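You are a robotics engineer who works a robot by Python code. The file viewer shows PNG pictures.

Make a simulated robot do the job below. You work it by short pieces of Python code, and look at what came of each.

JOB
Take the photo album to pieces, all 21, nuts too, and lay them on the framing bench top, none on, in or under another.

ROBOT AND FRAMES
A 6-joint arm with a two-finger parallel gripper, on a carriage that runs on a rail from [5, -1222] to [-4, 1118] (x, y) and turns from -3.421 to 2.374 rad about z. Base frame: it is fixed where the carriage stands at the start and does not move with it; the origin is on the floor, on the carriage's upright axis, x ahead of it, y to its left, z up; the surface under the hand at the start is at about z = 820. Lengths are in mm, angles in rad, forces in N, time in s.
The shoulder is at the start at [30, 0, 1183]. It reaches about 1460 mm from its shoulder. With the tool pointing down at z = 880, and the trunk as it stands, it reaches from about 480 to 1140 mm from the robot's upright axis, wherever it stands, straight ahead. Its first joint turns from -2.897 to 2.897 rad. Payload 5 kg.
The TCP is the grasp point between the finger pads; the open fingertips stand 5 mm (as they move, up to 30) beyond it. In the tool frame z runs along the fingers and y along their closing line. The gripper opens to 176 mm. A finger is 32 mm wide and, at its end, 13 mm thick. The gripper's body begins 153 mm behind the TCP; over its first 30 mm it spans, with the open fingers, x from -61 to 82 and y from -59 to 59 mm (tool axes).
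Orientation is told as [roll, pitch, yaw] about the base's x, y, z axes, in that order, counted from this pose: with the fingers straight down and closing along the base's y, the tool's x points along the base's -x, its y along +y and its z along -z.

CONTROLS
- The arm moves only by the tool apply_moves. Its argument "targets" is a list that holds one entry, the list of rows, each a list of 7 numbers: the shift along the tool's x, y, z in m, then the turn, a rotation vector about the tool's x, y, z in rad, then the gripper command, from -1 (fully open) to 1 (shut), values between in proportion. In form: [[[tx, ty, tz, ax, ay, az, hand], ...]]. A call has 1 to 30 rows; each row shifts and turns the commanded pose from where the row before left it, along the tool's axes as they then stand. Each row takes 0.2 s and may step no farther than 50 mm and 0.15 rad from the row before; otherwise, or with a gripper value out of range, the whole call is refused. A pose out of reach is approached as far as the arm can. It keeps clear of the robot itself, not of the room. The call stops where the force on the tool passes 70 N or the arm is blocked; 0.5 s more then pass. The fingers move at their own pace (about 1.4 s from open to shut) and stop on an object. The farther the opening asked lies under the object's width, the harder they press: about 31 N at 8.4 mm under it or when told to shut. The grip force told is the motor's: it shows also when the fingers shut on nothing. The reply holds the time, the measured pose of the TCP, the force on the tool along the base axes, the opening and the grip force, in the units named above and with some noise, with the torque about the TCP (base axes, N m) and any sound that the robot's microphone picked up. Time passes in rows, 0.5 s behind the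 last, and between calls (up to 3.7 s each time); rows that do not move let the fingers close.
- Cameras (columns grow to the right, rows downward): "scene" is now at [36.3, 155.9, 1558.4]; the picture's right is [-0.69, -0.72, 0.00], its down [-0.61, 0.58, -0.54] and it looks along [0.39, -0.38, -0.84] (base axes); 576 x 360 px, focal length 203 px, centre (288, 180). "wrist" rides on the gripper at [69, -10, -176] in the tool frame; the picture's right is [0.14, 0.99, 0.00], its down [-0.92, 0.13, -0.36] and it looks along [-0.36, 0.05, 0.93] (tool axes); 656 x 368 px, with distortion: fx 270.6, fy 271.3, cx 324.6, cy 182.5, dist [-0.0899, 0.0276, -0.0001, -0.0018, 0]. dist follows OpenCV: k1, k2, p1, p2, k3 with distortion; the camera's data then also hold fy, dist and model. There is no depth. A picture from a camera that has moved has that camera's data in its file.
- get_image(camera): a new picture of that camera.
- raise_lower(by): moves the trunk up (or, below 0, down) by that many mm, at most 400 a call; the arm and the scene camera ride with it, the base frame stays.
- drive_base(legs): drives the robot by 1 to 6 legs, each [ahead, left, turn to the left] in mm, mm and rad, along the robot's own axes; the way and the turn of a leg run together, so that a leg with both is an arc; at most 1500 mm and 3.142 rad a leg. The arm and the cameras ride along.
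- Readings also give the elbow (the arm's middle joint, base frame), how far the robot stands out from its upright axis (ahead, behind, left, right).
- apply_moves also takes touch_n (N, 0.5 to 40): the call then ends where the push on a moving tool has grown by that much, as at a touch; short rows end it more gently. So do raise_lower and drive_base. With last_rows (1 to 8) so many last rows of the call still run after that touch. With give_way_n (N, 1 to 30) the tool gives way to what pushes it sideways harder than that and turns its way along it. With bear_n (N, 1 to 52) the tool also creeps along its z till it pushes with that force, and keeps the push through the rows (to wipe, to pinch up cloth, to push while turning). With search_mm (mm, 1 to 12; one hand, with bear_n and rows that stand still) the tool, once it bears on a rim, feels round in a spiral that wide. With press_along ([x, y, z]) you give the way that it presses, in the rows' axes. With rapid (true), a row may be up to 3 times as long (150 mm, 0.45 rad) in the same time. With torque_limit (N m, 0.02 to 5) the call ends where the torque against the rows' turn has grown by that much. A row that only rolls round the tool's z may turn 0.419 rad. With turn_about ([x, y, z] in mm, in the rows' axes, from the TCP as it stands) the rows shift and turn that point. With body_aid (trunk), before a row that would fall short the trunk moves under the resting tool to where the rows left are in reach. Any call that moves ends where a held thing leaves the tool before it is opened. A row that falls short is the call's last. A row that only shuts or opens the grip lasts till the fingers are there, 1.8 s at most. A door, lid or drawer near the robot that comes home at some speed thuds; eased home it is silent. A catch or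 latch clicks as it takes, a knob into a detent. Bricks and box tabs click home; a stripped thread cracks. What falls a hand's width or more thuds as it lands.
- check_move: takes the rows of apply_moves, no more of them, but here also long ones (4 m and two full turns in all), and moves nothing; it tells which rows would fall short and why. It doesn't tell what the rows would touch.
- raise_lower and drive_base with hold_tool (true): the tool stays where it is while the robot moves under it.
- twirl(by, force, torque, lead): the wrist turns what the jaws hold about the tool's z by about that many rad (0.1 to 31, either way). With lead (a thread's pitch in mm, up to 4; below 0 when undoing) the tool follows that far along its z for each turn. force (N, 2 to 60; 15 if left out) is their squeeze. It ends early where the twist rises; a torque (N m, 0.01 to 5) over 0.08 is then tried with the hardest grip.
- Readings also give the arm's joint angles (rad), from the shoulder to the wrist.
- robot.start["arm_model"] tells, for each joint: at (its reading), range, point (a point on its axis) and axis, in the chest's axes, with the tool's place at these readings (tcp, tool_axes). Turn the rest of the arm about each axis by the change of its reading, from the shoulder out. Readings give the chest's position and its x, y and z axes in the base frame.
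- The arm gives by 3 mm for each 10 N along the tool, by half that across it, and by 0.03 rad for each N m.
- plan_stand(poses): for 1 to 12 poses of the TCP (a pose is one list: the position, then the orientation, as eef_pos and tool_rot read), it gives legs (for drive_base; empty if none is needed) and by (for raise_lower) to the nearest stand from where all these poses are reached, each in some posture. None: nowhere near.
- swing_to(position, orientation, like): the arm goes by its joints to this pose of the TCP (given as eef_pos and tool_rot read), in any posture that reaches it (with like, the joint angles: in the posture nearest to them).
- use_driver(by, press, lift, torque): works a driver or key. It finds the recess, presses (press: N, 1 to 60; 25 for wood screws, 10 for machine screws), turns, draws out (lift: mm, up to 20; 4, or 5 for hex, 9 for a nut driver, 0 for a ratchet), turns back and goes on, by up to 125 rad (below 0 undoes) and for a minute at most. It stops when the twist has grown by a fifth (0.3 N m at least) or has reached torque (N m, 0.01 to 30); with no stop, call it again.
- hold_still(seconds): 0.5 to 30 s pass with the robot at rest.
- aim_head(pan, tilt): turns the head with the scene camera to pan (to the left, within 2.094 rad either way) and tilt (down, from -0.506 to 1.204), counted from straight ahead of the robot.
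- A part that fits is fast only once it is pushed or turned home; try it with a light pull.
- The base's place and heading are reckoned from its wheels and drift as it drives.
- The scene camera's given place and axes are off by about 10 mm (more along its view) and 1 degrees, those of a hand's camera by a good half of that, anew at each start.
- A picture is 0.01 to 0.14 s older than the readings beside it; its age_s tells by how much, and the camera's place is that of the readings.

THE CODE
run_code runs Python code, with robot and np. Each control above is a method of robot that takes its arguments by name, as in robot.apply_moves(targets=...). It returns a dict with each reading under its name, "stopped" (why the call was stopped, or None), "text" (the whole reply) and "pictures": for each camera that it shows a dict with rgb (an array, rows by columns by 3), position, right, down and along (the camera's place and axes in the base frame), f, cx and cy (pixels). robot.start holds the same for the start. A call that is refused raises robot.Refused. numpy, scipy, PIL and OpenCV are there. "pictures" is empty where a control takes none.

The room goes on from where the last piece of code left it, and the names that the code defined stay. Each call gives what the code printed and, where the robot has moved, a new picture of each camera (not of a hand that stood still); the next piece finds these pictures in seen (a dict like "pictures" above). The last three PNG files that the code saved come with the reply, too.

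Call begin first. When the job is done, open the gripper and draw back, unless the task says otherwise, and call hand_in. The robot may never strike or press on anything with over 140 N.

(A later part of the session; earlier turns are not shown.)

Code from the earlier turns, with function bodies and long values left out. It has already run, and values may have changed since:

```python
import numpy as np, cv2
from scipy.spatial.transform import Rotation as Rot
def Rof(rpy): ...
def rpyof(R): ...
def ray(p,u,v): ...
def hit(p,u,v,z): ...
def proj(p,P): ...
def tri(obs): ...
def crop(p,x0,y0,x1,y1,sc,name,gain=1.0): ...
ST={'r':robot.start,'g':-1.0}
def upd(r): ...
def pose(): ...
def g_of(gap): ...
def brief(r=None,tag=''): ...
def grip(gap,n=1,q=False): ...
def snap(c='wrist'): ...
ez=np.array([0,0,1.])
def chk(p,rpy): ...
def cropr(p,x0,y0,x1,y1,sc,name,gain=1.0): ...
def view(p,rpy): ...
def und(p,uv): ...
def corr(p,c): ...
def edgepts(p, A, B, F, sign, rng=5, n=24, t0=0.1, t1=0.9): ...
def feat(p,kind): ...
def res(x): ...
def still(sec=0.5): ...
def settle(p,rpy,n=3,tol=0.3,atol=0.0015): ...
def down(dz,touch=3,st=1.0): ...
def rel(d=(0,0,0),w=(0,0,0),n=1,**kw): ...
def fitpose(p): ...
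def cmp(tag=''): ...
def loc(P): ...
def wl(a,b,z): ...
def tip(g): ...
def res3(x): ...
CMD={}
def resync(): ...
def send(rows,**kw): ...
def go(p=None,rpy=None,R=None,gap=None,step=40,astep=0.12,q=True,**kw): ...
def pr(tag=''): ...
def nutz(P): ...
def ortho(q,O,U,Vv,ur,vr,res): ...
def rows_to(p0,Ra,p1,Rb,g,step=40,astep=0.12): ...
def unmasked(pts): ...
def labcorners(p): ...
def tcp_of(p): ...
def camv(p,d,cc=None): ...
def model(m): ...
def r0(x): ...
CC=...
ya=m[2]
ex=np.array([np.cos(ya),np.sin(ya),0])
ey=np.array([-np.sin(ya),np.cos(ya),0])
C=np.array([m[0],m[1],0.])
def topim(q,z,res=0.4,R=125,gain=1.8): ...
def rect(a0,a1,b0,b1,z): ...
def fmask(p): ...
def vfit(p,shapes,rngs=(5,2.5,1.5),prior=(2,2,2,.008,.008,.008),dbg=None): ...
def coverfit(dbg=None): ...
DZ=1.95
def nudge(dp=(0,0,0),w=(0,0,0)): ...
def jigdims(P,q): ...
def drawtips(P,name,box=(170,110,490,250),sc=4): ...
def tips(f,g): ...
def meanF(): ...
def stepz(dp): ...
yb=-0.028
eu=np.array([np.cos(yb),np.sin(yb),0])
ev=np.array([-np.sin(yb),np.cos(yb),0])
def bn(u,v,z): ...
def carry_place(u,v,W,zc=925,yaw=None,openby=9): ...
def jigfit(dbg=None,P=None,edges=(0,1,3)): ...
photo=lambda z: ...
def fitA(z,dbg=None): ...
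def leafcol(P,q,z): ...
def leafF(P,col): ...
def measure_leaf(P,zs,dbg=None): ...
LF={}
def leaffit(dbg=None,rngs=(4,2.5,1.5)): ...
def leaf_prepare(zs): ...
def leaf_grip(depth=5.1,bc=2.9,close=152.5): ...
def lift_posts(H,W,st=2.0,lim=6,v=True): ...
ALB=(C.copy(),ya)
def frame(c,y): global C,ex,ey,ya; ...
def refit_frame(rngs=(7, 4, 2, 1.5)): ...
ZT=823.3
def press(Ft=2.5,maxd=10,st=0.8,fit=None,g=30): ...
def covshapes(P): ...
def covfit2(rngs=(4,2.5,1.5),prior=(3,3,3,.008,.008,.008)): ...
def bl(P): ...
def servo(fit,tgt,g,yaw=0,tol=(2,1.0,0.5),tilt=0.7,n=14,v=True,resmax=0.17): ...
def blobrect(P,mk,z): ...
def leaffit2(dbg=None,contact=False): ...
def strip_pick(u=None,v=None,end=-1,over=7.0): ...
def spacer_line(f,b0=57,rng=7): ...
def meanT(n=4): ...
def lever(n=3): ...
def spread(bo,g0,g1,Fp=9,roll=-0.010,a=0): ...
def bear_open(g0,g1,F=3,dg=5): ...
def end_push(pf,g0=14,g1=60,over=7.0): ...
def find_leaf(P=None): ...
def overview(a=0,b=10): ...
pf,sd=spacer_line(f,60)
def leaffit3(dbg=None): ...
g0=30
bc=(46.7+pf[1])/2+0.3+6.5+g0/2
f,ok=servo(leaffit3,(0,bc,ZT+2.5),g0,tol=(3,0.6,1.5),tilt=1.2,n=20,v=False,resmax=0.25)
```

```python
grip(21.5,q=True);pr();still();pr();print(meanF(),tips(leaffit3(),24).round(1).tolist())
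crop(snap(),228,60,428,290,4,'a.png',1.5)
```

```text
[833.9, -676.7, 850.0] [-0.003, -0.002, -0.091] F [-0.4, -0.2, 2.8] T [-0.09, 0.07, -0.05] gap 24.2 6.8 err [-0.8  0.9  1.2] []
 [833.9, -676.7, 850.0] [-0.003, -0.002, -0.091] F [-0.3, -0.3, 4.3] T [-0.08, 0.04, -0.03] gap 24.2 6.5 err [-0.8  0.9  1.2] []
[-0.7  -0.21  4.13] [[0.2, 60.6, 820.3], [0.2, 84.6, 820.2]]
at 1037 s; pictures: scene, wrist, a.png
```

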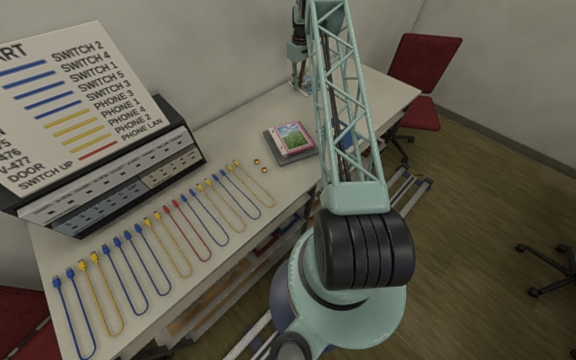

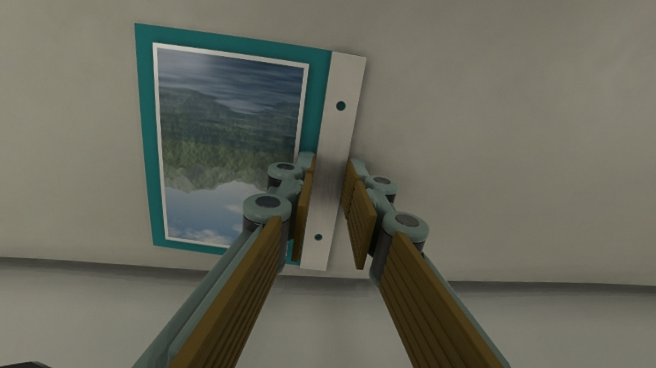

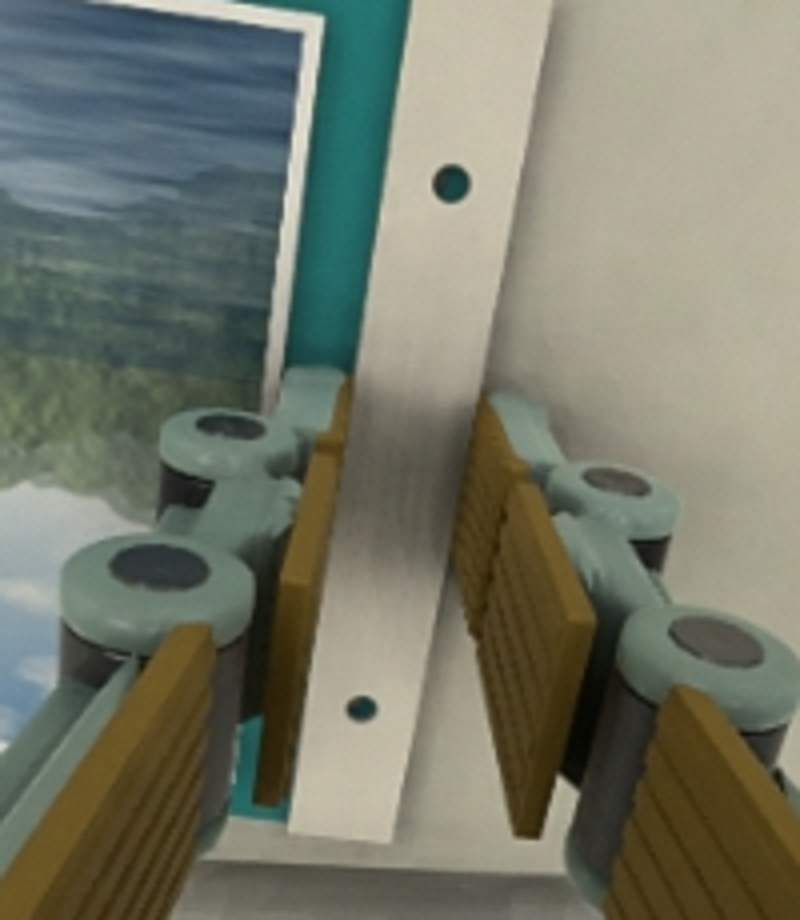

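```python
def strip_place(k):
    u,v=530,795+44*k
    for i in range(3): stepz([0,0,3])
    r=ST['r'];pr('lifted')
    if not(r['finger_gap']>23 and r['finger_force']>3): return False
    p=CMD['p'].copy();p[2]=900;go(p,step=10)
    if k>=0:
        r=go(bn(u,v,900),[0,0,yb],step=25,astep=0.05)
        if r['stopped']: return False
        r=go(bn(u,v,862),[0,0,yb],step=12)
        if r['stopped']: return False
        still();pr('over');crop(snap(),228,0,428,290,3,'c.png',1.5)
    r=down(20,3,1.0);pr('down')
    if not r['stopped'] or 'as was asked' not in r['stopped'] or r['eef_pos'][2]>853: return False
    grip(31,q=True);stepz([0,0,4]);rel([0,0,10],n=2);go(bn(u,v,930));return True
print(strip_place(0))
```

```text
lifted [835.0, -677.4, 855.9] [-0.001, -0.004, -0.091] F [-0.8, -1.0, -0.5] T [-0.03, 0.0, 0.04] gap 23.9 6.5 err [ 0.3  0.1 -1.6] []
over [835.7, -435.4, 861.9] [0.001, -0.002, -0.029] F [-0.3, 0.6, -0.3] T [0.02, -0.03, 0.03] gap 23.9 6.4 err [-1.1 -0.1 -0.1] []
down [836.5, -435.4, 850.0] [0.001, -0.002, -0.029] F [-0.6, 0.0, -0.3] T [0.01, 0.02, 0.01] gap 23.9 6.8 err [-0.3 -0.1  0. ] []
True
at 1051 s; pictures: scene, wrist, c.png
```

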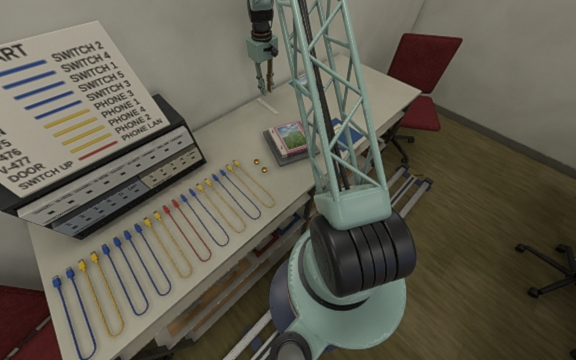

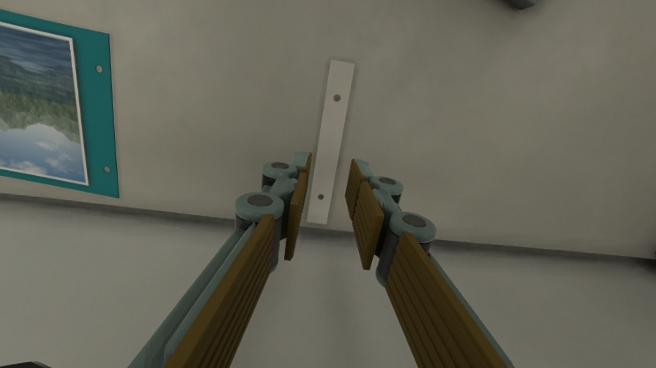

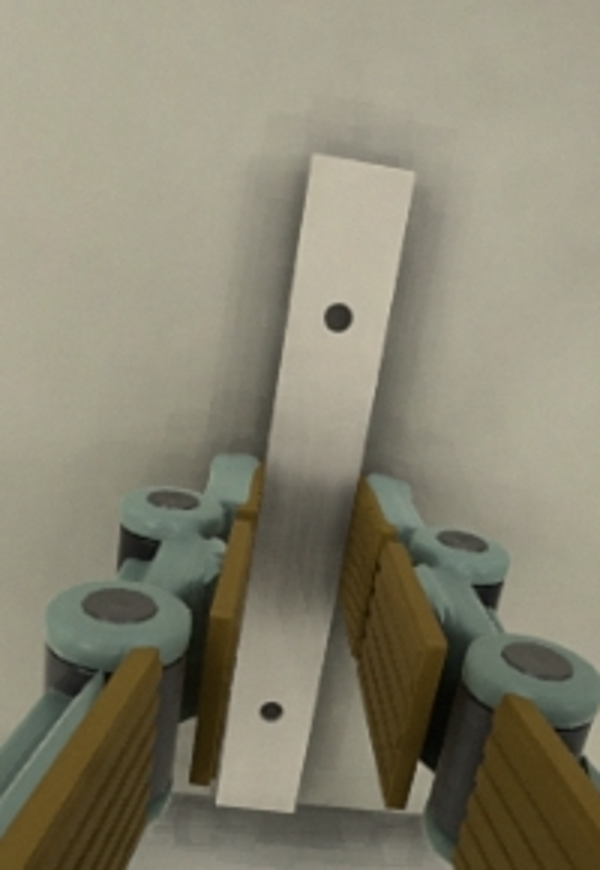

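```python
def take_leaf(k,v=False):
    frame(*ALB);zs=877.7-3.9*k
    p=CMD['p'].copy();p[2]=max(p[2],950);go(p);go(wl(0,4,950),[0,0,ya],gap=140)
    leaf_prepare(zs)
    if abs(LF['dz'])>1.0: print('dz odd');return False
    return True
def leaf_grip(depth=5.3,bc=2.9,close=152.5):
    zs=LF['zs'];grip(165,q=True)
    go(wl(-3,bc-1.5,zs-depth+tip(156.4)-DZ+2.2),[0,0,ya],step=2,touch_n=4)
    for attempt in range(4):
        f,ok=servo(leaffit,(0,bc,zs-depth),156.4,tol=(2,0.7,0.45),tilt=0.65,n=25,v=False)
        if not ok: print('servo failed');return False
        print('pre',(zs-tips(f,156.4)[:,2]).round(2))
        grip(close,q=True);pr('grip')
        f=leaffit('b.png');T=tips(f,ST['r']['finger_gap']);dp=zs-T[:,2];print('   depth',dp.round(2),'b',T[:,1].round(1),'a',T[:,0].round(1))
        r=ST['r']
        if r['finger_gap']>155 and r['finger_force']>6 and abs(r['force'][2])<4 and dp.min()>4.7 and dp.max()<6.35: return True
        grip(165,q=True)
    return False
ok=take_leaf(1) and leaf_grip();print(ok)
if ok: ok=lift_posts(28,156,v=False);still(2);pr();print(ok,meanF())
```

```text
col [106.   62.5  75. ] d [0.2 0.  0.2] [-0.5 -0.3  3.2] dims [-75.4 -79.1  79.4 -61.7  46.7 -89.8  90.3  56.2  80.1] sh -0.1 res 0.1
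touch [538.6, -323.4, 890.4] [0.004, -0.001, -0.351] F [0.3, -0.2, 0.1] T [0.08, -0.05, -0.01] gap 139.5 0.6 err [-0. -0.  0.] []
    [[0.71, -65.23, 872.66], [0.62, 74.28, 873.62]] 0.1 271
touch [538.3, -322.5, 889.5] [0.003, -0.001, -0.351] F [0.3, 0.1, -0.1] T [0.02, -0.02, 0.0] gap 139.3 0.2 err [ 0.1  1.  -0. ] []
    [[0.82, -64.03, 872.76], [0.7, 75.27, 873.59]] 0.1 260
dz [0.18 0.21]
pre [5.21 4.81]
grip [533.8, -323.6, 880.9] [0.001, -0.001, -0.351] F [-0.6, 0.6, -1.1] T [0.0, 0.0, 0.02] gap 155.8 9.3 err [-2.   0.9  0.7] []
   depth [5.64 5.09] b [-75.4  80.4] a [-1.1 -1.2]
True
 [534.4, -323.7, 911.0] [0.001, -0.001, -0.351] F [0.5, 0.0, -0.2] T [0.02, 0.03, 0.03] gap 155.8 9.3 err [ 0.3 -0.   0.5] []
True [ 0.32  0.14 -0.75]
at 1083 s; pictures: scene, wrist, a.png, b.png
```

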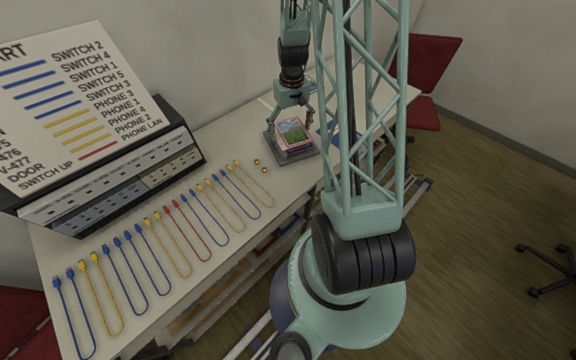

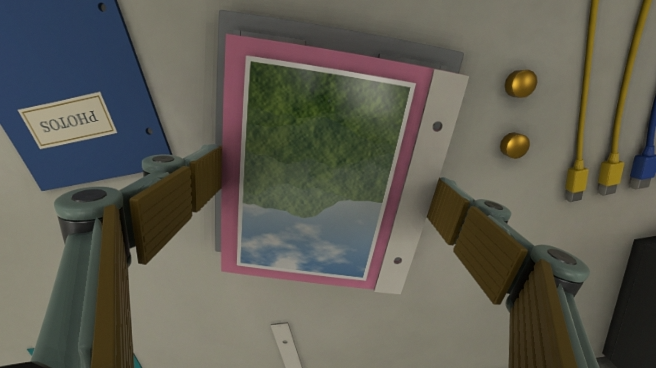

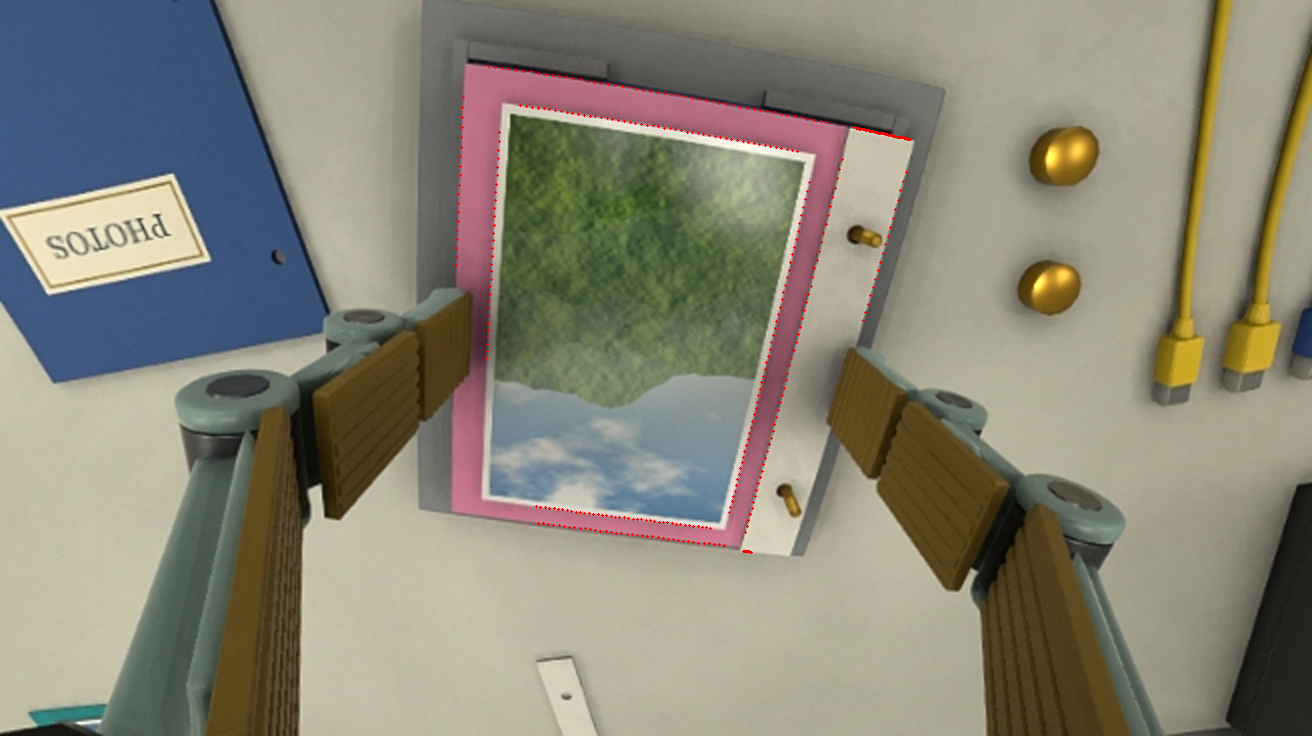

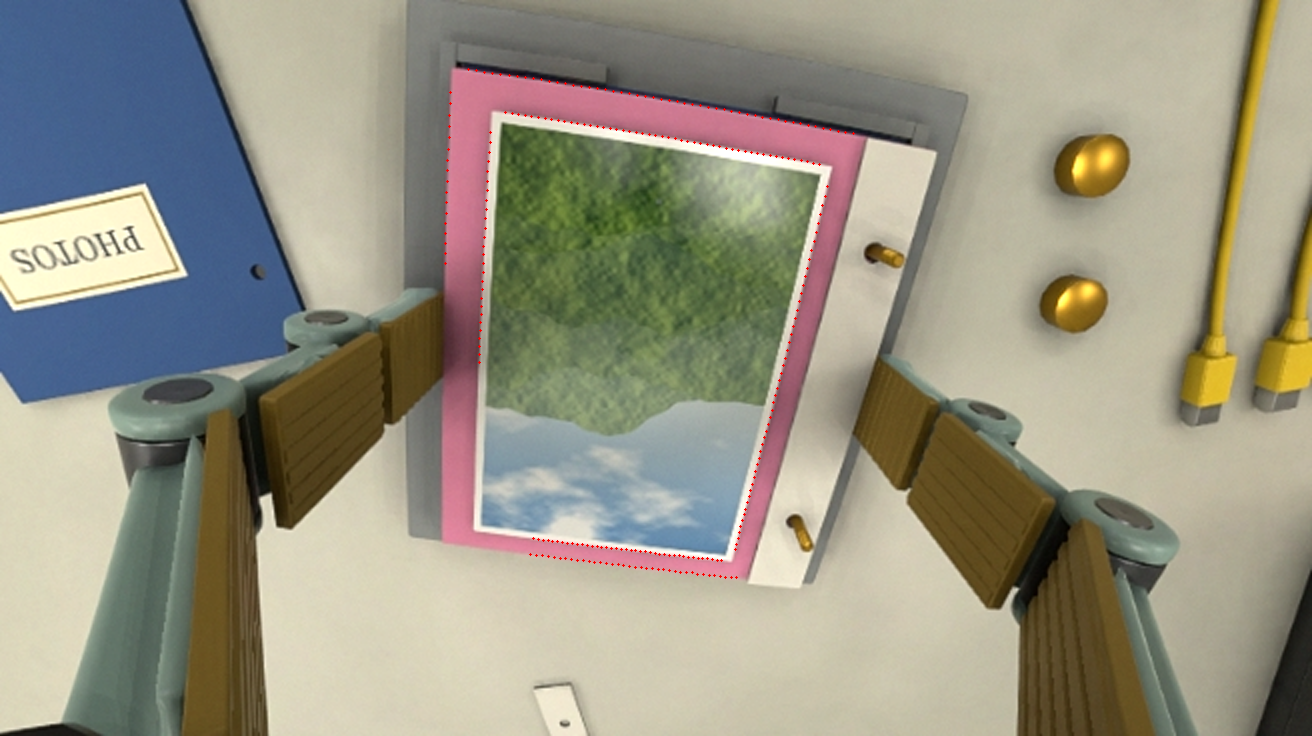

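```python
def put_leaf(u,v):
    rel([0,0,8],n=4)
    if not carry_place(u,v,156): return False
    frame(bn(u,v-3,0)+eu*3.5+ev*1.9,yb);LF['zs']=ZT;LF['dz']=0;return True
def stroke(pf,g0=38,g1=62,F=4,roll=-0.003):
    bo=pf[1]-1.0
    go(wl(-3.5,bo-g0/2-1.9,872),[roll,0,ya],gap=g0);go(wl(-3.5,bo-g0/2-1.9,ZT+tip(g0)+2),[roll,0,ya],step=6);still()
    press(F,maxd=14,st=1.0);hs=g0/2+6
    for i in range(8):
        L,F_=lever();print('lever',round(L,1),F_.round(1),ST['r']['tool_rot'])
        if abs(L)<0.5*hs: break
        R=CMD['R'];w=ex*np.clip(L/hs*0.008,-0.007,0.007)
        send([[0,0,0,*(R.T@w),ST['g']]]+[[0,0,0,0,0,0,ST['g']]]*2)
    bear_open(g0,g1,F,4)
    stepz([0,0,4]);stepz([0,0,10])
if put_leaf(530,668):
    f=overview();pf,sd=spacer_line(f);print(pf,sd)
    stroke(pf)
    f=overview();pf,sd=spacer_line(f,60);print(pf,sd)
```

```text
over [836.6, -563.0, 848.7] [-0.006, 0.003, -0.026] F [-0.6, -1.4, -1.0] T [0.0, -0.01, 0.01] gap 155.8 9.4 err [ 2.7 -0.7  1.6] []
down stopped in row 16: the force on the tool [833.5, -560.9, 833.2] [-0.005, 0.001, -0.025] F [0.3, 0.2, -1.1] T [0.01, 0.01, 0.0] gap 155.8 9.6 err [-0.5  1.3  0. ] []
open [833.5, -560.9, 833.2] [-0.005, 0.003, -0.025] F [-0.5, -0.1, -0.7] T [0.01, 0.0, -0.01] gap 165.7 0.1 err [-0.5  1.3  0. ] []
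blob len 182.2 wid 133.5
leaf at [ 835.  -562.8] -0.0264 d [ 1.425  0.129 -1.192  0.     0.002 -0.   ] res 0.1 318
[-0.00041979 56.42074253] 0.1294551783400439
lever 8.6 [0.9 1.8 6.2] [-0.004, -0.001, -0.025]
opened None [831.5, -528.2, 852.9] [-0.004, 0.001, -0.025] F [-0.7, -0.8, 3.1] T [0.02, 0.04, -0.01] gap 62.3 0.9 err [0. 0. 0.] []
blob len 182.2 wid 135.7
leaf at [ 835.9 -567.2] -0.0285 d [ 1.179  0.445 -0.323 -0.     0.001  0.003] res 0.1 311
[ 0.0018327  59.01029385] 0.1378644806490174
at 1113 s; pictures: scene, wrist
```

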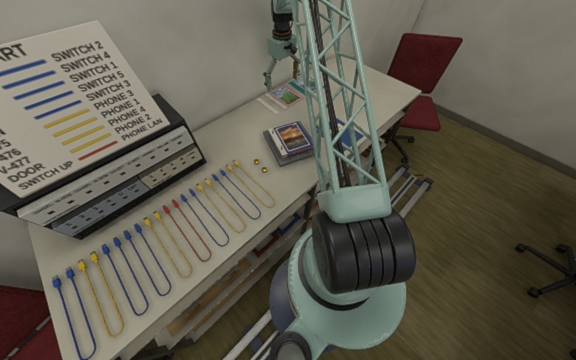

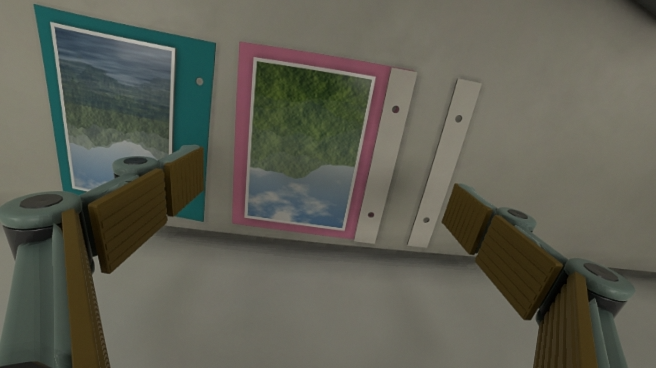

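```python
def widen(pf,target=61.3,nmax=5):
    for i in range(nmax):
        if pf[1]>=target: return pf
        stroke(pf,38,54)
        f=overview();pf,sd=spacer_line(f,pf[1]+1.5);print('groove',round(pf[1]-46.7,1),pf.round(3),round(sd,2))
        assert sd<0.4
    return pf
pf=widen(pf,nmax=3)
```

```text
lever -6.3 [1.3 1.3 4.7] [0.0, 0.0, -0.026]
opened None [833.5, -530.5, 854.2] [-0.004, 0.0, -0.025] F [-1.8, 0.0, 5.3] T [-0.02, 0.0, -0.01] gap 53.7 0.7 err [0. 0. 0.] []
blob len 182.7 wid 140.8
leaf at [ 835.3 -569.1] -0.0276 d [ 1.566  0.238 -1.445 -0.001  0.001  0.002] res 0.1 314
groove 15.4 [ 0.015 62.099] 0.13
at 1127 s; pictures: scene, wrist
```

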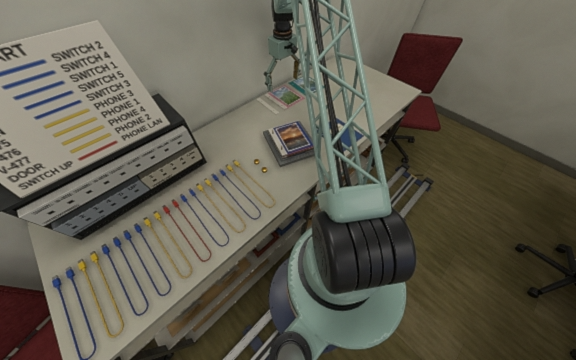

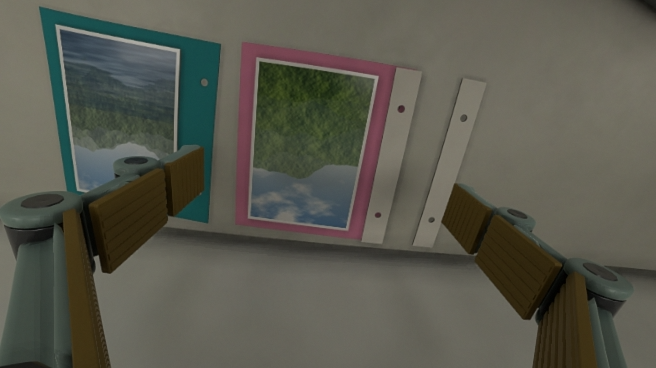

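```python
def strip_grip(pf,g0=30):
    bc=(46.7+pf[1])/2+0.2+6.5+g0/2
    go(wl(-3.5,bc-1.9,880),[0,0,ya],gap=g0);go(wl(-3.5,bc-1.9,856),[0,0,ya],step=8);still()
    for attempt in range(4):
        f,ok=servo(leaffit3,(0,bc,ZT+2.0),g0,tol=(3,0.7,1.5),tilt=1.2,n=20,v=False,resmax=0.3);print(ok,tips(f,g0).round(1).tolist(),round(f['res'],2))
        if not ok: return False
        press(2.2);f=leaffit3();T=tips(f,g0);print('pressed',T.round(1).tolist(),meanF(),ST['r']['eef_pos'])
        if T[0,2]<ZT-1.6: break
        stepz([0,0,4.5])
    else: return False
    grip(21.5,q=True);pr('closed')
    r=ST['r'];return r['finger_gap']>23.2 and r['finger_force']>3.5
ok=strip_grip(pf);print(ok)
if ok: print(strip_place(1))
```

```text
True [[-2.2, 61.7, 824.7], [-2.0, 91.7, 824.9]] 0.11
pressed [[-2.5, 60.7, 820.3], [-2.4, 90.7, 820.3]] [1.26 0.55 3.67] [833.8, -495.6, 849.8]
closed [832.5, -494.6, 851.2] [0.007, 0.003, -0.029] F [-0.6, -0.1, 4.5] T [0.03, -0.01, 0.05] gap 21.6 0.0 err [-1.7  0.2  1.6] []
False
at 1138 s; pictures: scene, wrist
```

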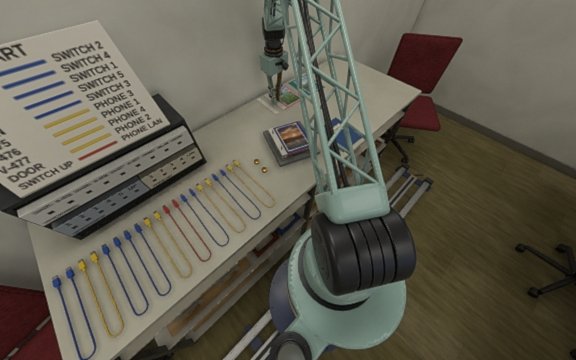

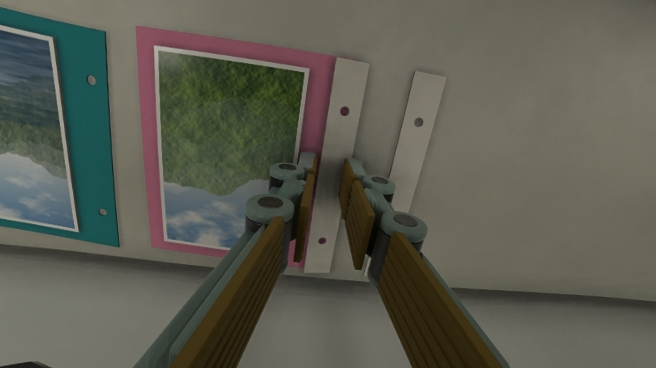

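```python
def servo(fit,tgt,g,yaw=0,tol=(2,1.0,0.5),tilt=0.7,n=14,v=True,resmax=0.17,roll=0):
    tgt=np.array(tgt,float)
    for i in range(n):
        f=fit();T=tips(f,g);e=tgt-T.mean(0)
        w=Rot.from_matrix(Rof([roll,0,ya+yaw])@f['R'].T).as_rotvec();wa,wb,wz=w@ex,w@ey,w[2]
        ok=(abs(e)<=tol).all() and abs(wa)*155<=tilt and abs(wb)<0.008 and abs(wz)<0.008
        if v or f['res']>resmax: print(i,'tips',T.round(1).tolist(),'e',e.round(1),'w',(np.array([wa,wb,wz])*1000).round(1),'res',round(f['res'],2),f['n'],'F',ST['r']['force'])
        if f['res']>resmax or abs(e).max()>9: print('BAD FIT');return f,False
        if ok: return f,True
        dp=(e[0]*ex+e[1]*ey+e[2]*ez)
        dp=np.clip(dp,-6,6)*(0.7 if i==0 else 0.45)
        nudge(dp,np.clip(w,-.02,.02)*0.6)
    return f,False
def strip_grip(pf,g0=29,roll=-0.03,Fp=3.5,close=21.8):
    bc=(46.7+pf[1])/2+0.2+6.5+g0/2;yw=float(pf[0])
    go(wl(-3.5,bc-1.9-roll*29,880),[roll,0,ya+yw],gap=g0);go(wl(-3.5,bc-1.9-roll*29,856),[roll,0,ya+yw],step=8);still()
    for attempt in range(4):
        f,ok=servo(leaffit3,(0,bc,ZT+2.0),g0,yaw=yw,roll=roll,tol=(3,0.7,1.5),tilt=1.2,n=20,v=False,resmax=0.3)
        if not ok: print('servo',tips(f,g0).round(1).tolist(),round(f['res'],2));return False
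        press(Fp);f=leaffit3();T=tips(f,g0);print('pressed',T.round(1).tolist(),meanF(),ST['r']['eef_pos'])
        if T[0,2]<ZT-1.6: break
        stepz([0,0,5])
    else: return False
    grip(close,q=True);pr('closed')
    r=ST['r'];return r['finger_gap']>23.2 and r['finger_force']>3.5
def reset_up():
    stepz([0,0,4]);stepz([0,0,8])
reset_up();f=overview();pf,sd=spacer_line(f,61);print(pf,sd)
ok=strip_grip(pf);print(ok)
if ok: print(strip_place(1))
```

```text
blob len 182.6 wid 141.4
leaf at [ 835.  -566.8] -0.0371 d [ 1.373 -0.04  -1.085  0.002  0.001  0.005] res 0.1 317
[ 0.00619655 64.01826713] 0.1242823794921994
pressed [[1.7, 61.6, 820.3], [1.6, 90.6, 819.4]] [-1.72 -1.51  4.96] [836.8, -491.0, 849.0]
closed [837.8, -490.5, 849.4] [-0.032, -0.002, -0.033] F [-0.6, 1.0, 4.0] T [-0.05, 0.03, -0.01] gap 23.7 4.6 err [1.5 0.7 1.5] []
True
lifted [837.2, -490.5, 857.5] [-0.032, -0.002, -0.031] F [-0.3, 0.4, 0.6] T [-0.01, -0.02, -0.03] gap 23.7 5.9 err [0.4 0.3 0.4] []
over [839.3, -391.5, 862.3] [0.0, 0.001, -0.027] F [-0.2, -0.6, -0.3] T [0.0, 0.0, -0.01] gap 23.7 5.1 err [ 0.8 -0.3  0.3] []
down [837.7, -391.6, 849.0] [0.0, 0.001, -0.027] F [-0.2, 0.6, 0.0] T [-0.06, 0.0, -0.01] gap 23.7 5.5 err [-0.8 -0.4 -0. ] []
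True
at 1168 s; pictures: scene, wrist, c.png
```

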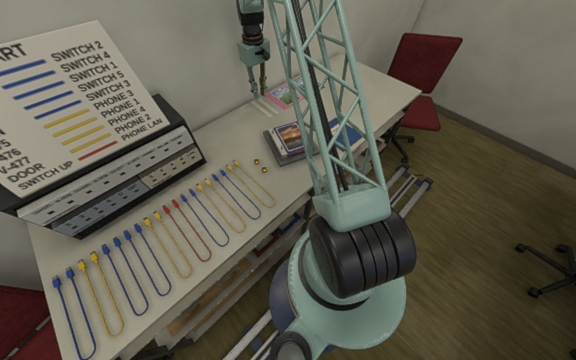

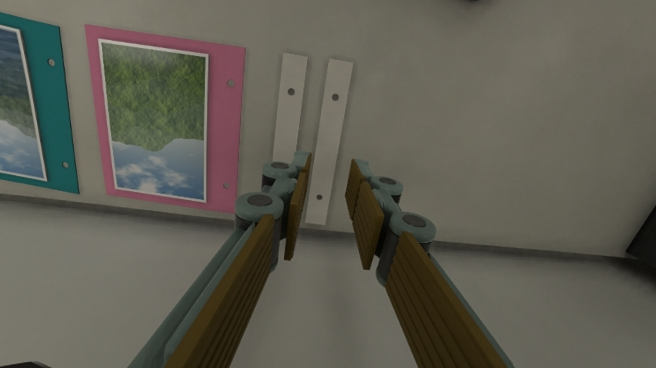

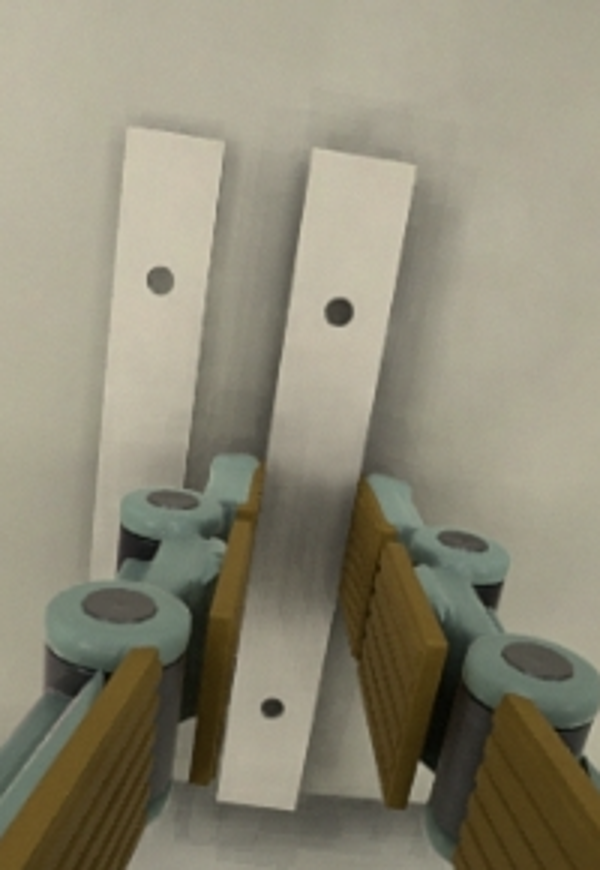

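```python
go([760,-330,1000],[0,0,-0.2],gap=176)
r=upd(robot.drive_base(legs=[[0,-250,0]]));brief(r);print(r['robot x, y, heading']);resync()
frame(*ALB);go(wl(0,4,960),[0,0,ya]);go(wl(0,4,925),[0,0,ya]);still()
P=snap();f=vfit(P,[(rect(-115,115,-102.6,102.6,840.1),-feat(P,'g'),(0,1,3))],rngs=(7,4,2,1.5),prior=(6,6,1,.003,.003,.02),dbg='a.png');print(f['d'],f['res'])
```

```text
t 1172.0 pos [762.5, -569.5, 998.7] rot [0.007, 0.002, -0.196] F [-0.9, 0.9, -0.4] T [0.01, 0.03, 0.0] gap 175.5 ff 0.1 stop None
[-2.3, -242.7, 0.007]
[-3.75141033 -8.60821223 -2.99777975  0.07213518 -0.0291661   0.0024138 ] 0.1283412516437321
at 1176 s; pictures: scene, wrist, a.png
```

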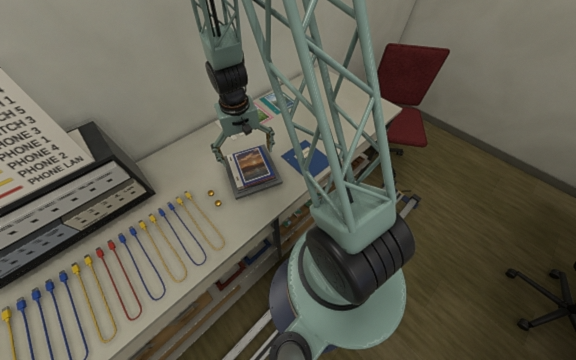

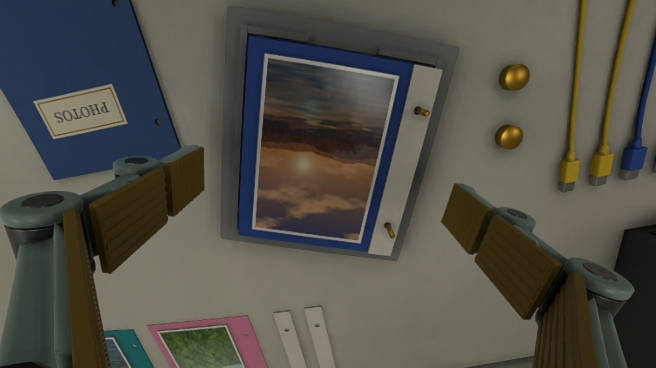

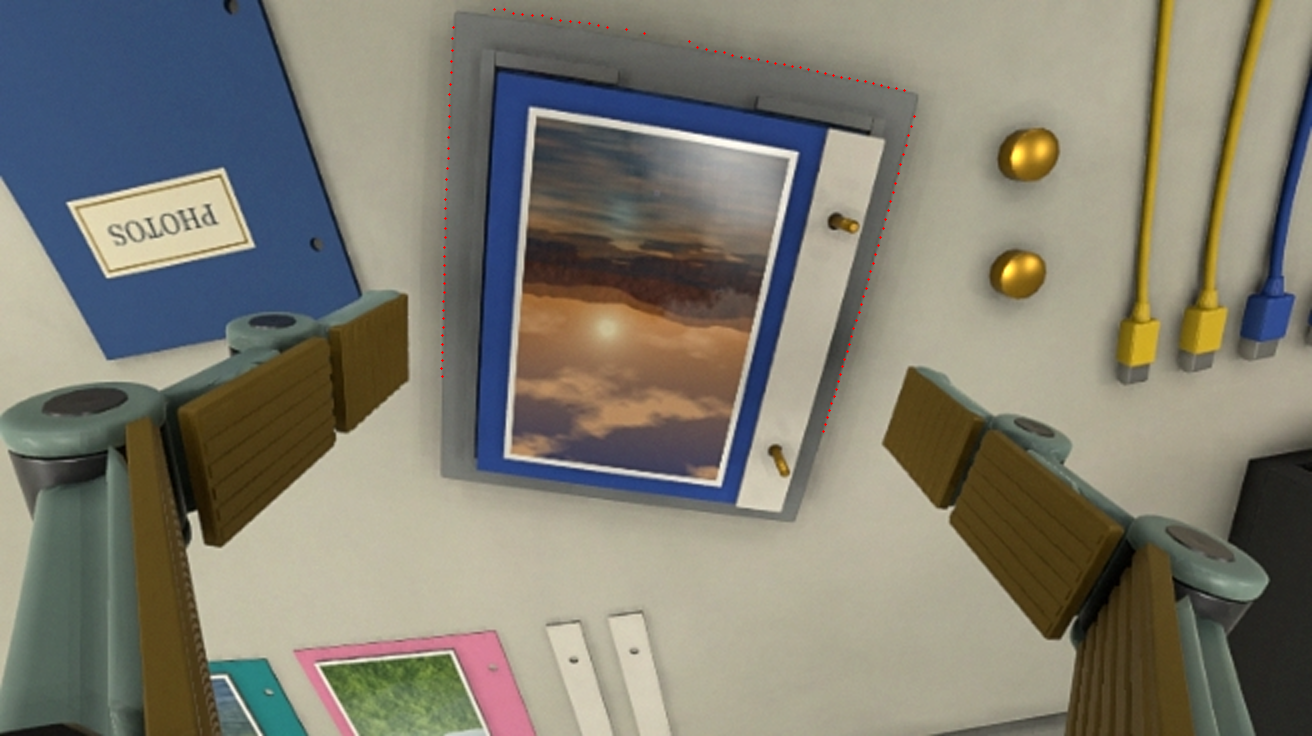

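```python
zs=877.7-7.8;q=corr(P,CC)
pc=np.array([hit(q,u,v,zs) for u,v in[(265,54),(399,76),(360.5,243.5),(251.5,229)]]);print(loc(pc).round(1))
mod=loc(rect(-78.9,79.7,-61.8,46.7,zs))[:,:2];ob=loc(pc)[:,:2]
A=mod-mod.mean(0);Bm=ob-ob.mean(0);th=np.arctan2((A[:,0]*Bm[:,1]-A[:,1]*Bm[:,0]).sum(),(A*Bm).sum());sh=ob.mean(0)-mod.mean(0);print(th,sh)
frame(C+sh[0]*ex+sh[1]*ey,ya+th)
LF['zs']=zs;LF['col']=leafcol(P,q,zs-2.4);print(LF['col']);refit_frame((3,2,1.5))
dC=C-ALB[0];dy=ya-ALB[1];print(dC,dy)
x,r_=measure_leaf(snap(),zs,'a.png');print(x.round(3),r_)
```

```text
[[-77.9 -60.6 869.9]
 [-78.2  46.9 869.9]
 [ 80.5  47.1 869.9]
 [ 80.1 -61.7 869.9]]
-0.0021839092090458795 [0.72394226 0.48291889]
[24. 38. 73.]
leaf at [ 537.7 -327.2] -0.3519 d [ 0.363  0.406 -0.31  -0.001 -0.003 -0.   ] res 0.1 313
[ 0.48237296 -0.2007014   0.        ] -0.0019096350592814892
[  0.377   0.017  -0.312  -0.001   0.     -0.    -75.46  -78.762  79.533 -61.523  46.75  -89.649  90.2    56.372  80.547] 0.1003232496515691
at 1176 s; pictures: a.png
```

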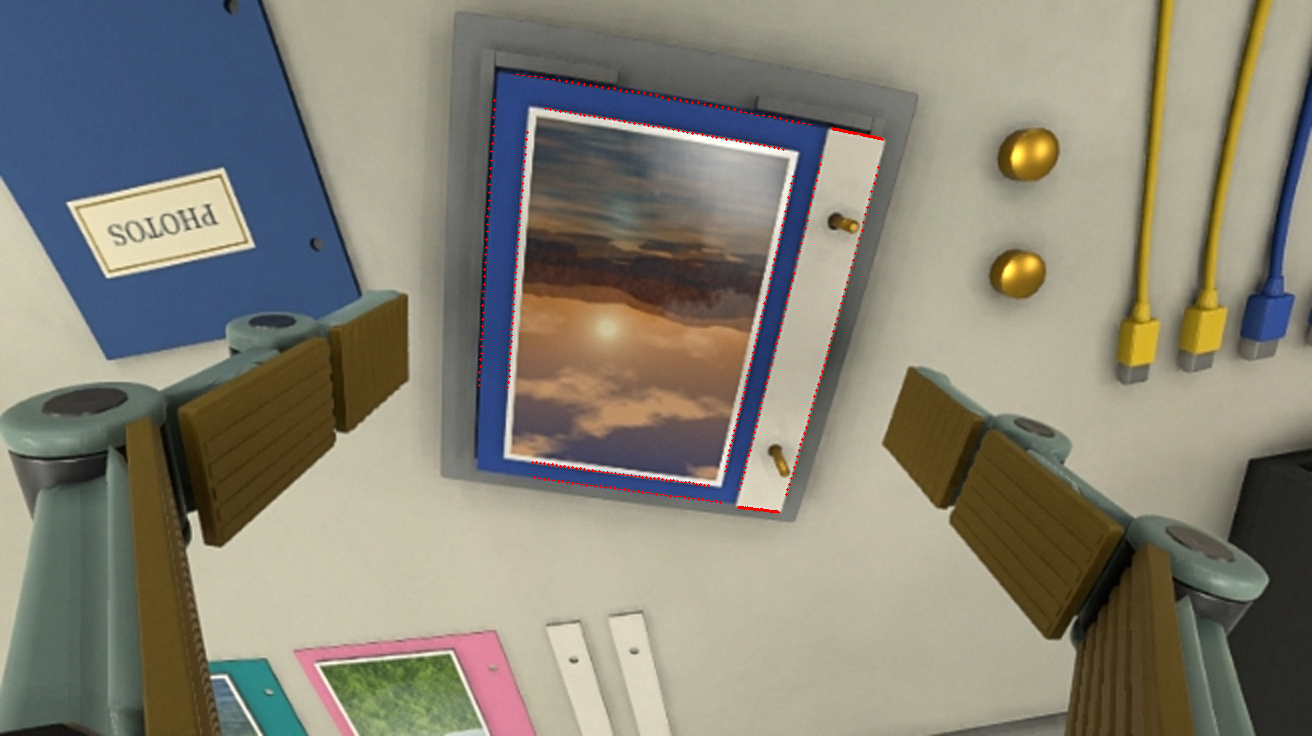

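```python
def leaf_cycle(k,u,v):
    ok=take_leaf(k) and leaf_grip()
    if not ok: print('no grip');return False
    ok=lift_posts(24+3.9*k,156,v=False);still(2);pr('off posts');print(ok,meanF())
    if not ok: return False
    return put_leaf(u,v)
def strip_cycle(k):
    f=overview();pf,sd=spacer_line(f,58);print(pf.round(3),round(sd,2))
    pf=widen(pf)
    for attempt in range(3):
        if pf[1]<60.5: pf=widen(pf)
        if strip_grip(pf): return strip_place(k)
        reset_up();f=overview();pf,sd=spacer_line(f,pf[1]);print(pf.round(3),round(sd,2))
    return False
print(leaf_cycle(2,530,275))
```

```text
col [25.5 39.  73.5] d [ 1.5 -0.1 -0.3] [-0.7 -0.7  3.2] dims [-75.4 -78.8  79.6 -61.7  46.7 -89.7  90.2  56.3  80.5] sh -0.3 res 0.1
touch [537.2, -321.7, 887.1] [0.001, -0.001, -0.347] F [0.0, -1.0, 1.6] T [0.09, -0.01, 0.01] gap 139.8 0.1 err [-1.5  1.8  0.1] []
    [[0.59, -64.29, 868.97], [-0.02, 75.52, 869.7]] 0.1 266
touch [536.3, -320.9, 887.3] [0.002, -0.001, -0.348] F [-0.2, -0.3, 1.4] T [0.1, -0.05, -0.02] gap 139.8 0.0 err [-2.1  2.3  0. ] []
    [[0.64, -63.36, 868.44], [0.18, 76.44, 869.75]] 0.1 257
dz [0.2  0.15]
pre [5.6  5.78]
grip [535.2, -324.4, 876.3] [-0.005, -0.005, -0.352] F [0.0, 0.2, 0.6] T [0.01, -0.03, 0.05] gap 156.1 9.1 err [-0.5  0.2 -0.7] []
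   depth [6.04 5.94] b [-75.5  80.6] a [ 0.1 -0. ]
off posts [534.3, -325.4, 908.6] [-0.003, -0.003, -0.352] F [0.4, 0.5, -0.3] T [0.0, -0.02, -0.03] gap 156.1 9.0 err [-0.8 -0.8 -0.2] []
True [-0.31  0.02 -0.72]
over [822.0, -954.8, 845.8] [0.0, -0.004, -0.026] F [-0.2, -0.2, -0.7] T [0.02, -0.01, 0.01] gap 156.1 9.2 err [-0.4  0.1 -0.9] []
down stopped in row 15: the force on the tool [820.9, -955.4, 834.2] [0.0, -0.004, -0.026] F [0.8, -0.5, -0.4] T [-0.03, 0.01, 0.02] gap 156.1 9.3 err [-1.5 -0.5  0. ] []
open [820.9, -955.4, 834.2] [0.0, -0.004, -0.026] F [0.0, 0.3, 0.7] T [-0.03, 0.02, -0.03] gap 165.5 0.0 err [-1.5 -0.5  0. ] []
True
at 1233 s; pictures: scene, wrist, a.png, b.png
```

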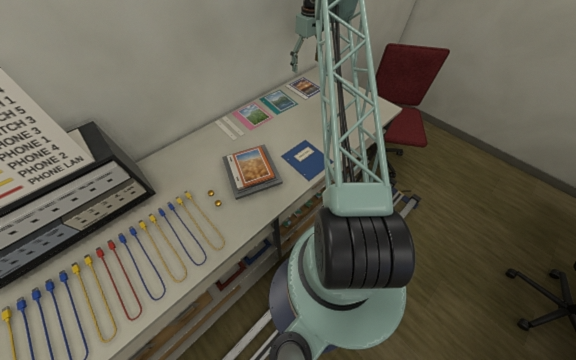

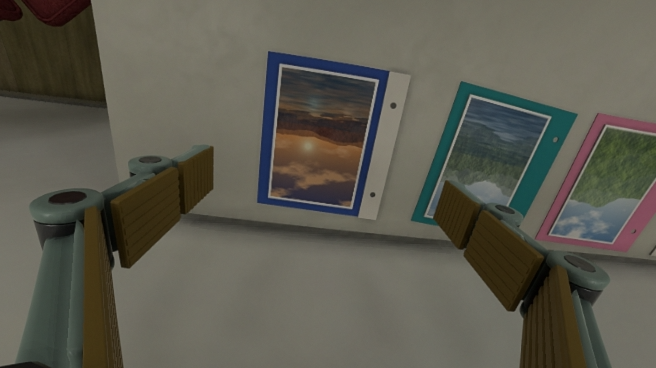

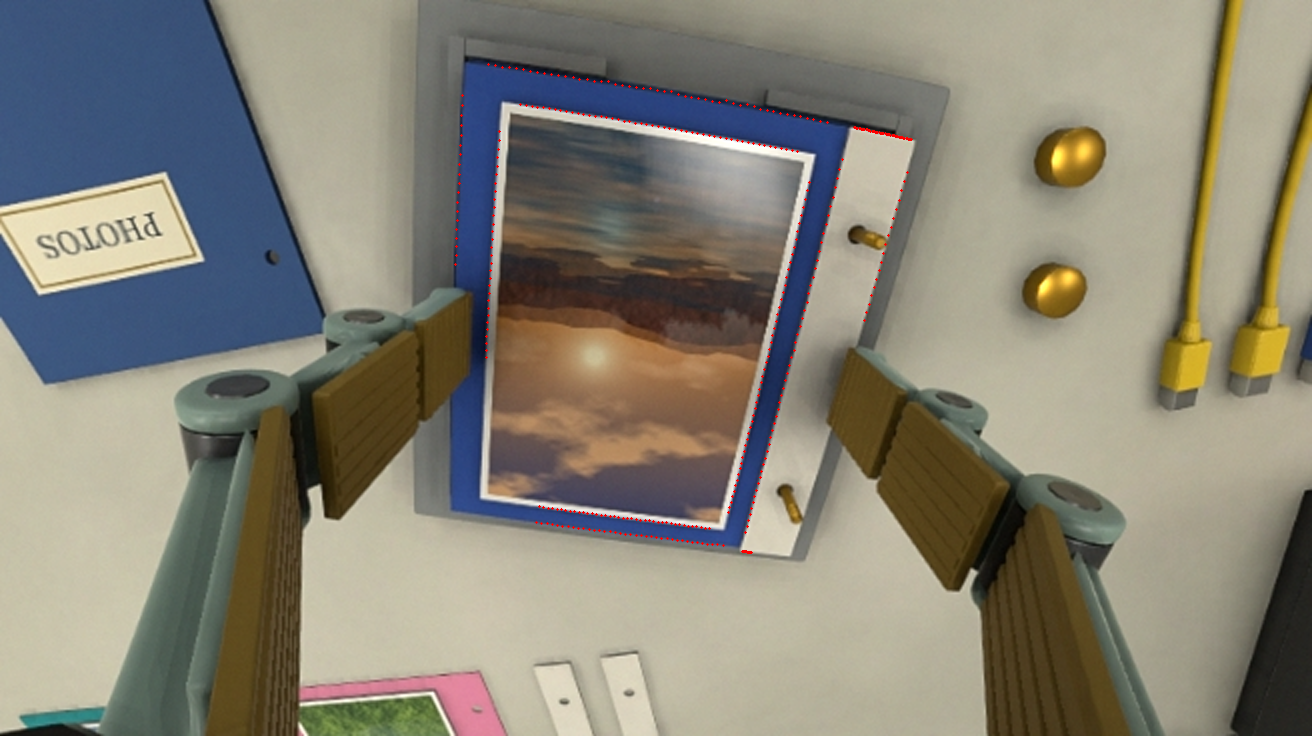

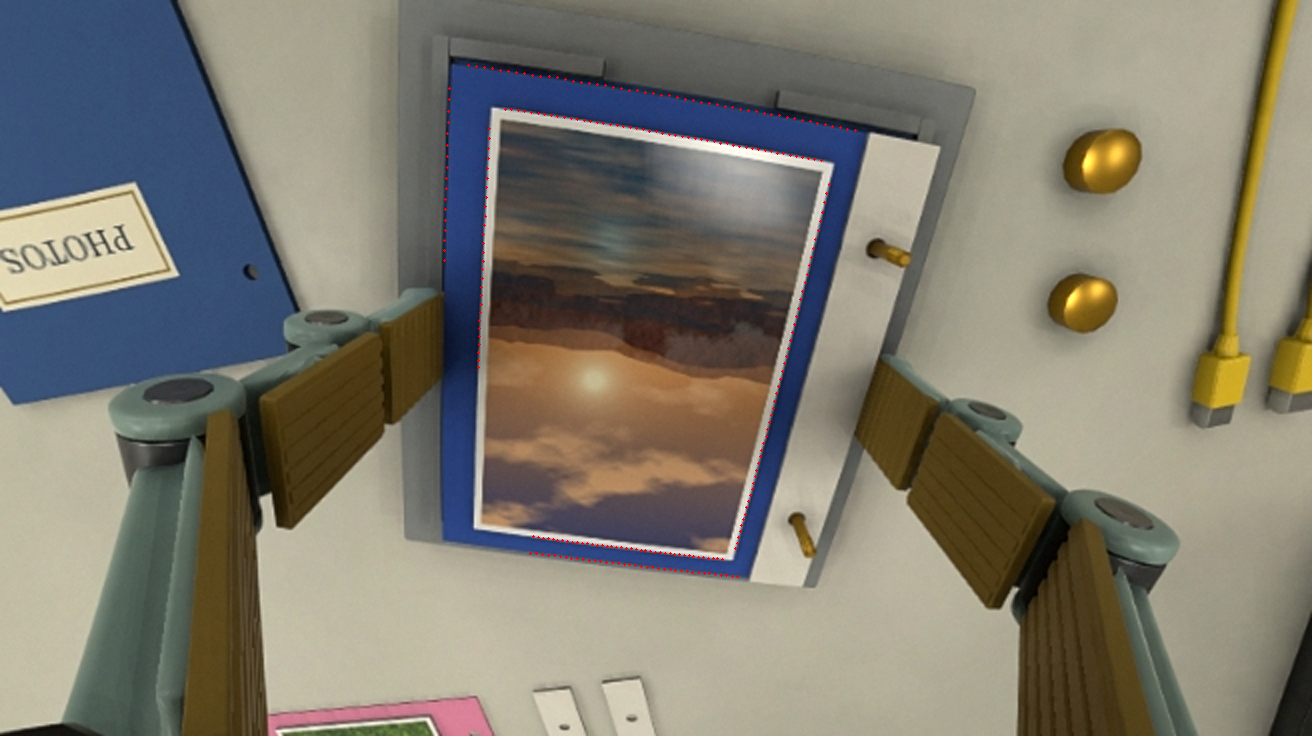

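```python
def strip_place(k):
    u,v=530,795+44*k
    for i in range(3): stepz([0,0,3])
    r=ST['r'];pr('lifted')
    if not(r['finger_gap']>23 and r['finger_force']>3): return False
    p=CMD['p'].copy();p[2]=945;go(p,step=12)
    r=go(bn(u,v,945),[0,0,yb],step=25,astep=0.05)
    if r['stopped']: return False
    r=go(bn(u,v,862),[0,0,yb],step=12)
    if r['stopped']: return False
    still();pr('over')
    r=down(20,3,1.0);pr('down')
    if not r['stopped'] or 'as was asked' not in r['stopped'] or r['eef_pos'][2]>853: return False
    grip(31,q=True);stepz([0,0,4]);rel([0,0,10],n=2);go(bn(u,v,945));return True
print(strip_cycle(2))
```

```text
blob len 181.1 wid 132.4
leaf at [ 823.3 -956.6] -0.0277 d [ 1.647  0.709 -1.756 -0.     0.002  0.001] res 0.11 316
[-0.001 56.207] 0.11
lever -2.0 [-0.5 -0.   5.5] [-0.003, -0.002, -0.031]
opened None [820.0, -922.3, 854.7] [-0.003, -0.002, -0.031] F [-0.2, 0.2, 4.8] T [0.03, 0.02, 0.02] gap 54.0 0.8 err [0. 0. 0.] []
blob len 180.7 wid 135.5
leaf at [ 821.9 -956.3] -0.0357 d [ 1.376  0.863 -0.937 -0.001  0.001  0.001] res 0.1 317
groove 12.8 [-0.004 59.481] 0.11
lever -4.0 [-0.2 -0.   4.2] [-0.004, 0.0, -0.039]
opened None [820.3, -918.7, 853.0] [-0.004, 0.0, -0.039] F [-0.7, 0.3, 5.2] T [0.02, 0.02, 0.0] gap 54.2 0.0 err [0. 0. 0.] []
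blob len 179.8 wid 135.9
leaf at [ 822.6 -955.5] -0.0336 d [ 1.187  1.373 -0.024 -0.001  0.002 -0.   ] res 0.11 315
groove 14.1 [-0.002 60.798] 0.13
lever -12.5 [-0.3 -0.2  4.5] [-0.001, 0.004, -0.033]
opened None [820.8, -913.9, 854.3] [-0.002, -0.001, -0.031] F [0.0, 0.1, 3.3] T [0.02, -0.01, 0.0] gap 54.0 0.6 err [0. 0. 0.] []
blob len 180.4 wid 138.4
leaf at [ 822.9 -955.9] -0.0335 d [ 1.47   1.037 -0.526 -0.001  0.003 -0.   ] res 0.1 314
groove 16.0 [-0.002 62.723] 0.09
pressed [[0.7, 61.4, 820.5], [0.9, 90.3, 819.6]] [-0.18  0.41  4.2 ] [824.8, -879.9, 850.6]
closed [824.8, -879.7, 850.3] [-0.032, -0.003, -0.042] F [-0.4, -0.1, 3.5] T [0.05, 0.03, 0.02] gap 24.1 4.7 err [ 0.  -0.3  1.7] []
lifted [824.5, -881.3, 858.2] [-0.032, -0.003, -0.042] F [0.5, -0.6, 0.2] T [-0.03, 0.04, 0.02] gap 24.1 4.7 err [-0.3 -1.5  0.5] []
over [836.2, -346.9, 863.3] [0.004, 0.0, -0.023] F [0.0, 0.1, 0.4] T [-0.03, -0.01, 0.03] gap 24.1 4.6 err [-2.9  0.2  1.1] []
down [839.7, -346.7, 848.3] [0.002, 0.0, -0.023] F [0.2, 0.8, 0.0] T [-0.01, -0.03, -0.01] gap 24.1 5.3 err [ 0.6  0.5 -0. ] []
True
at 1309 s; pictures: scene, wrist
```

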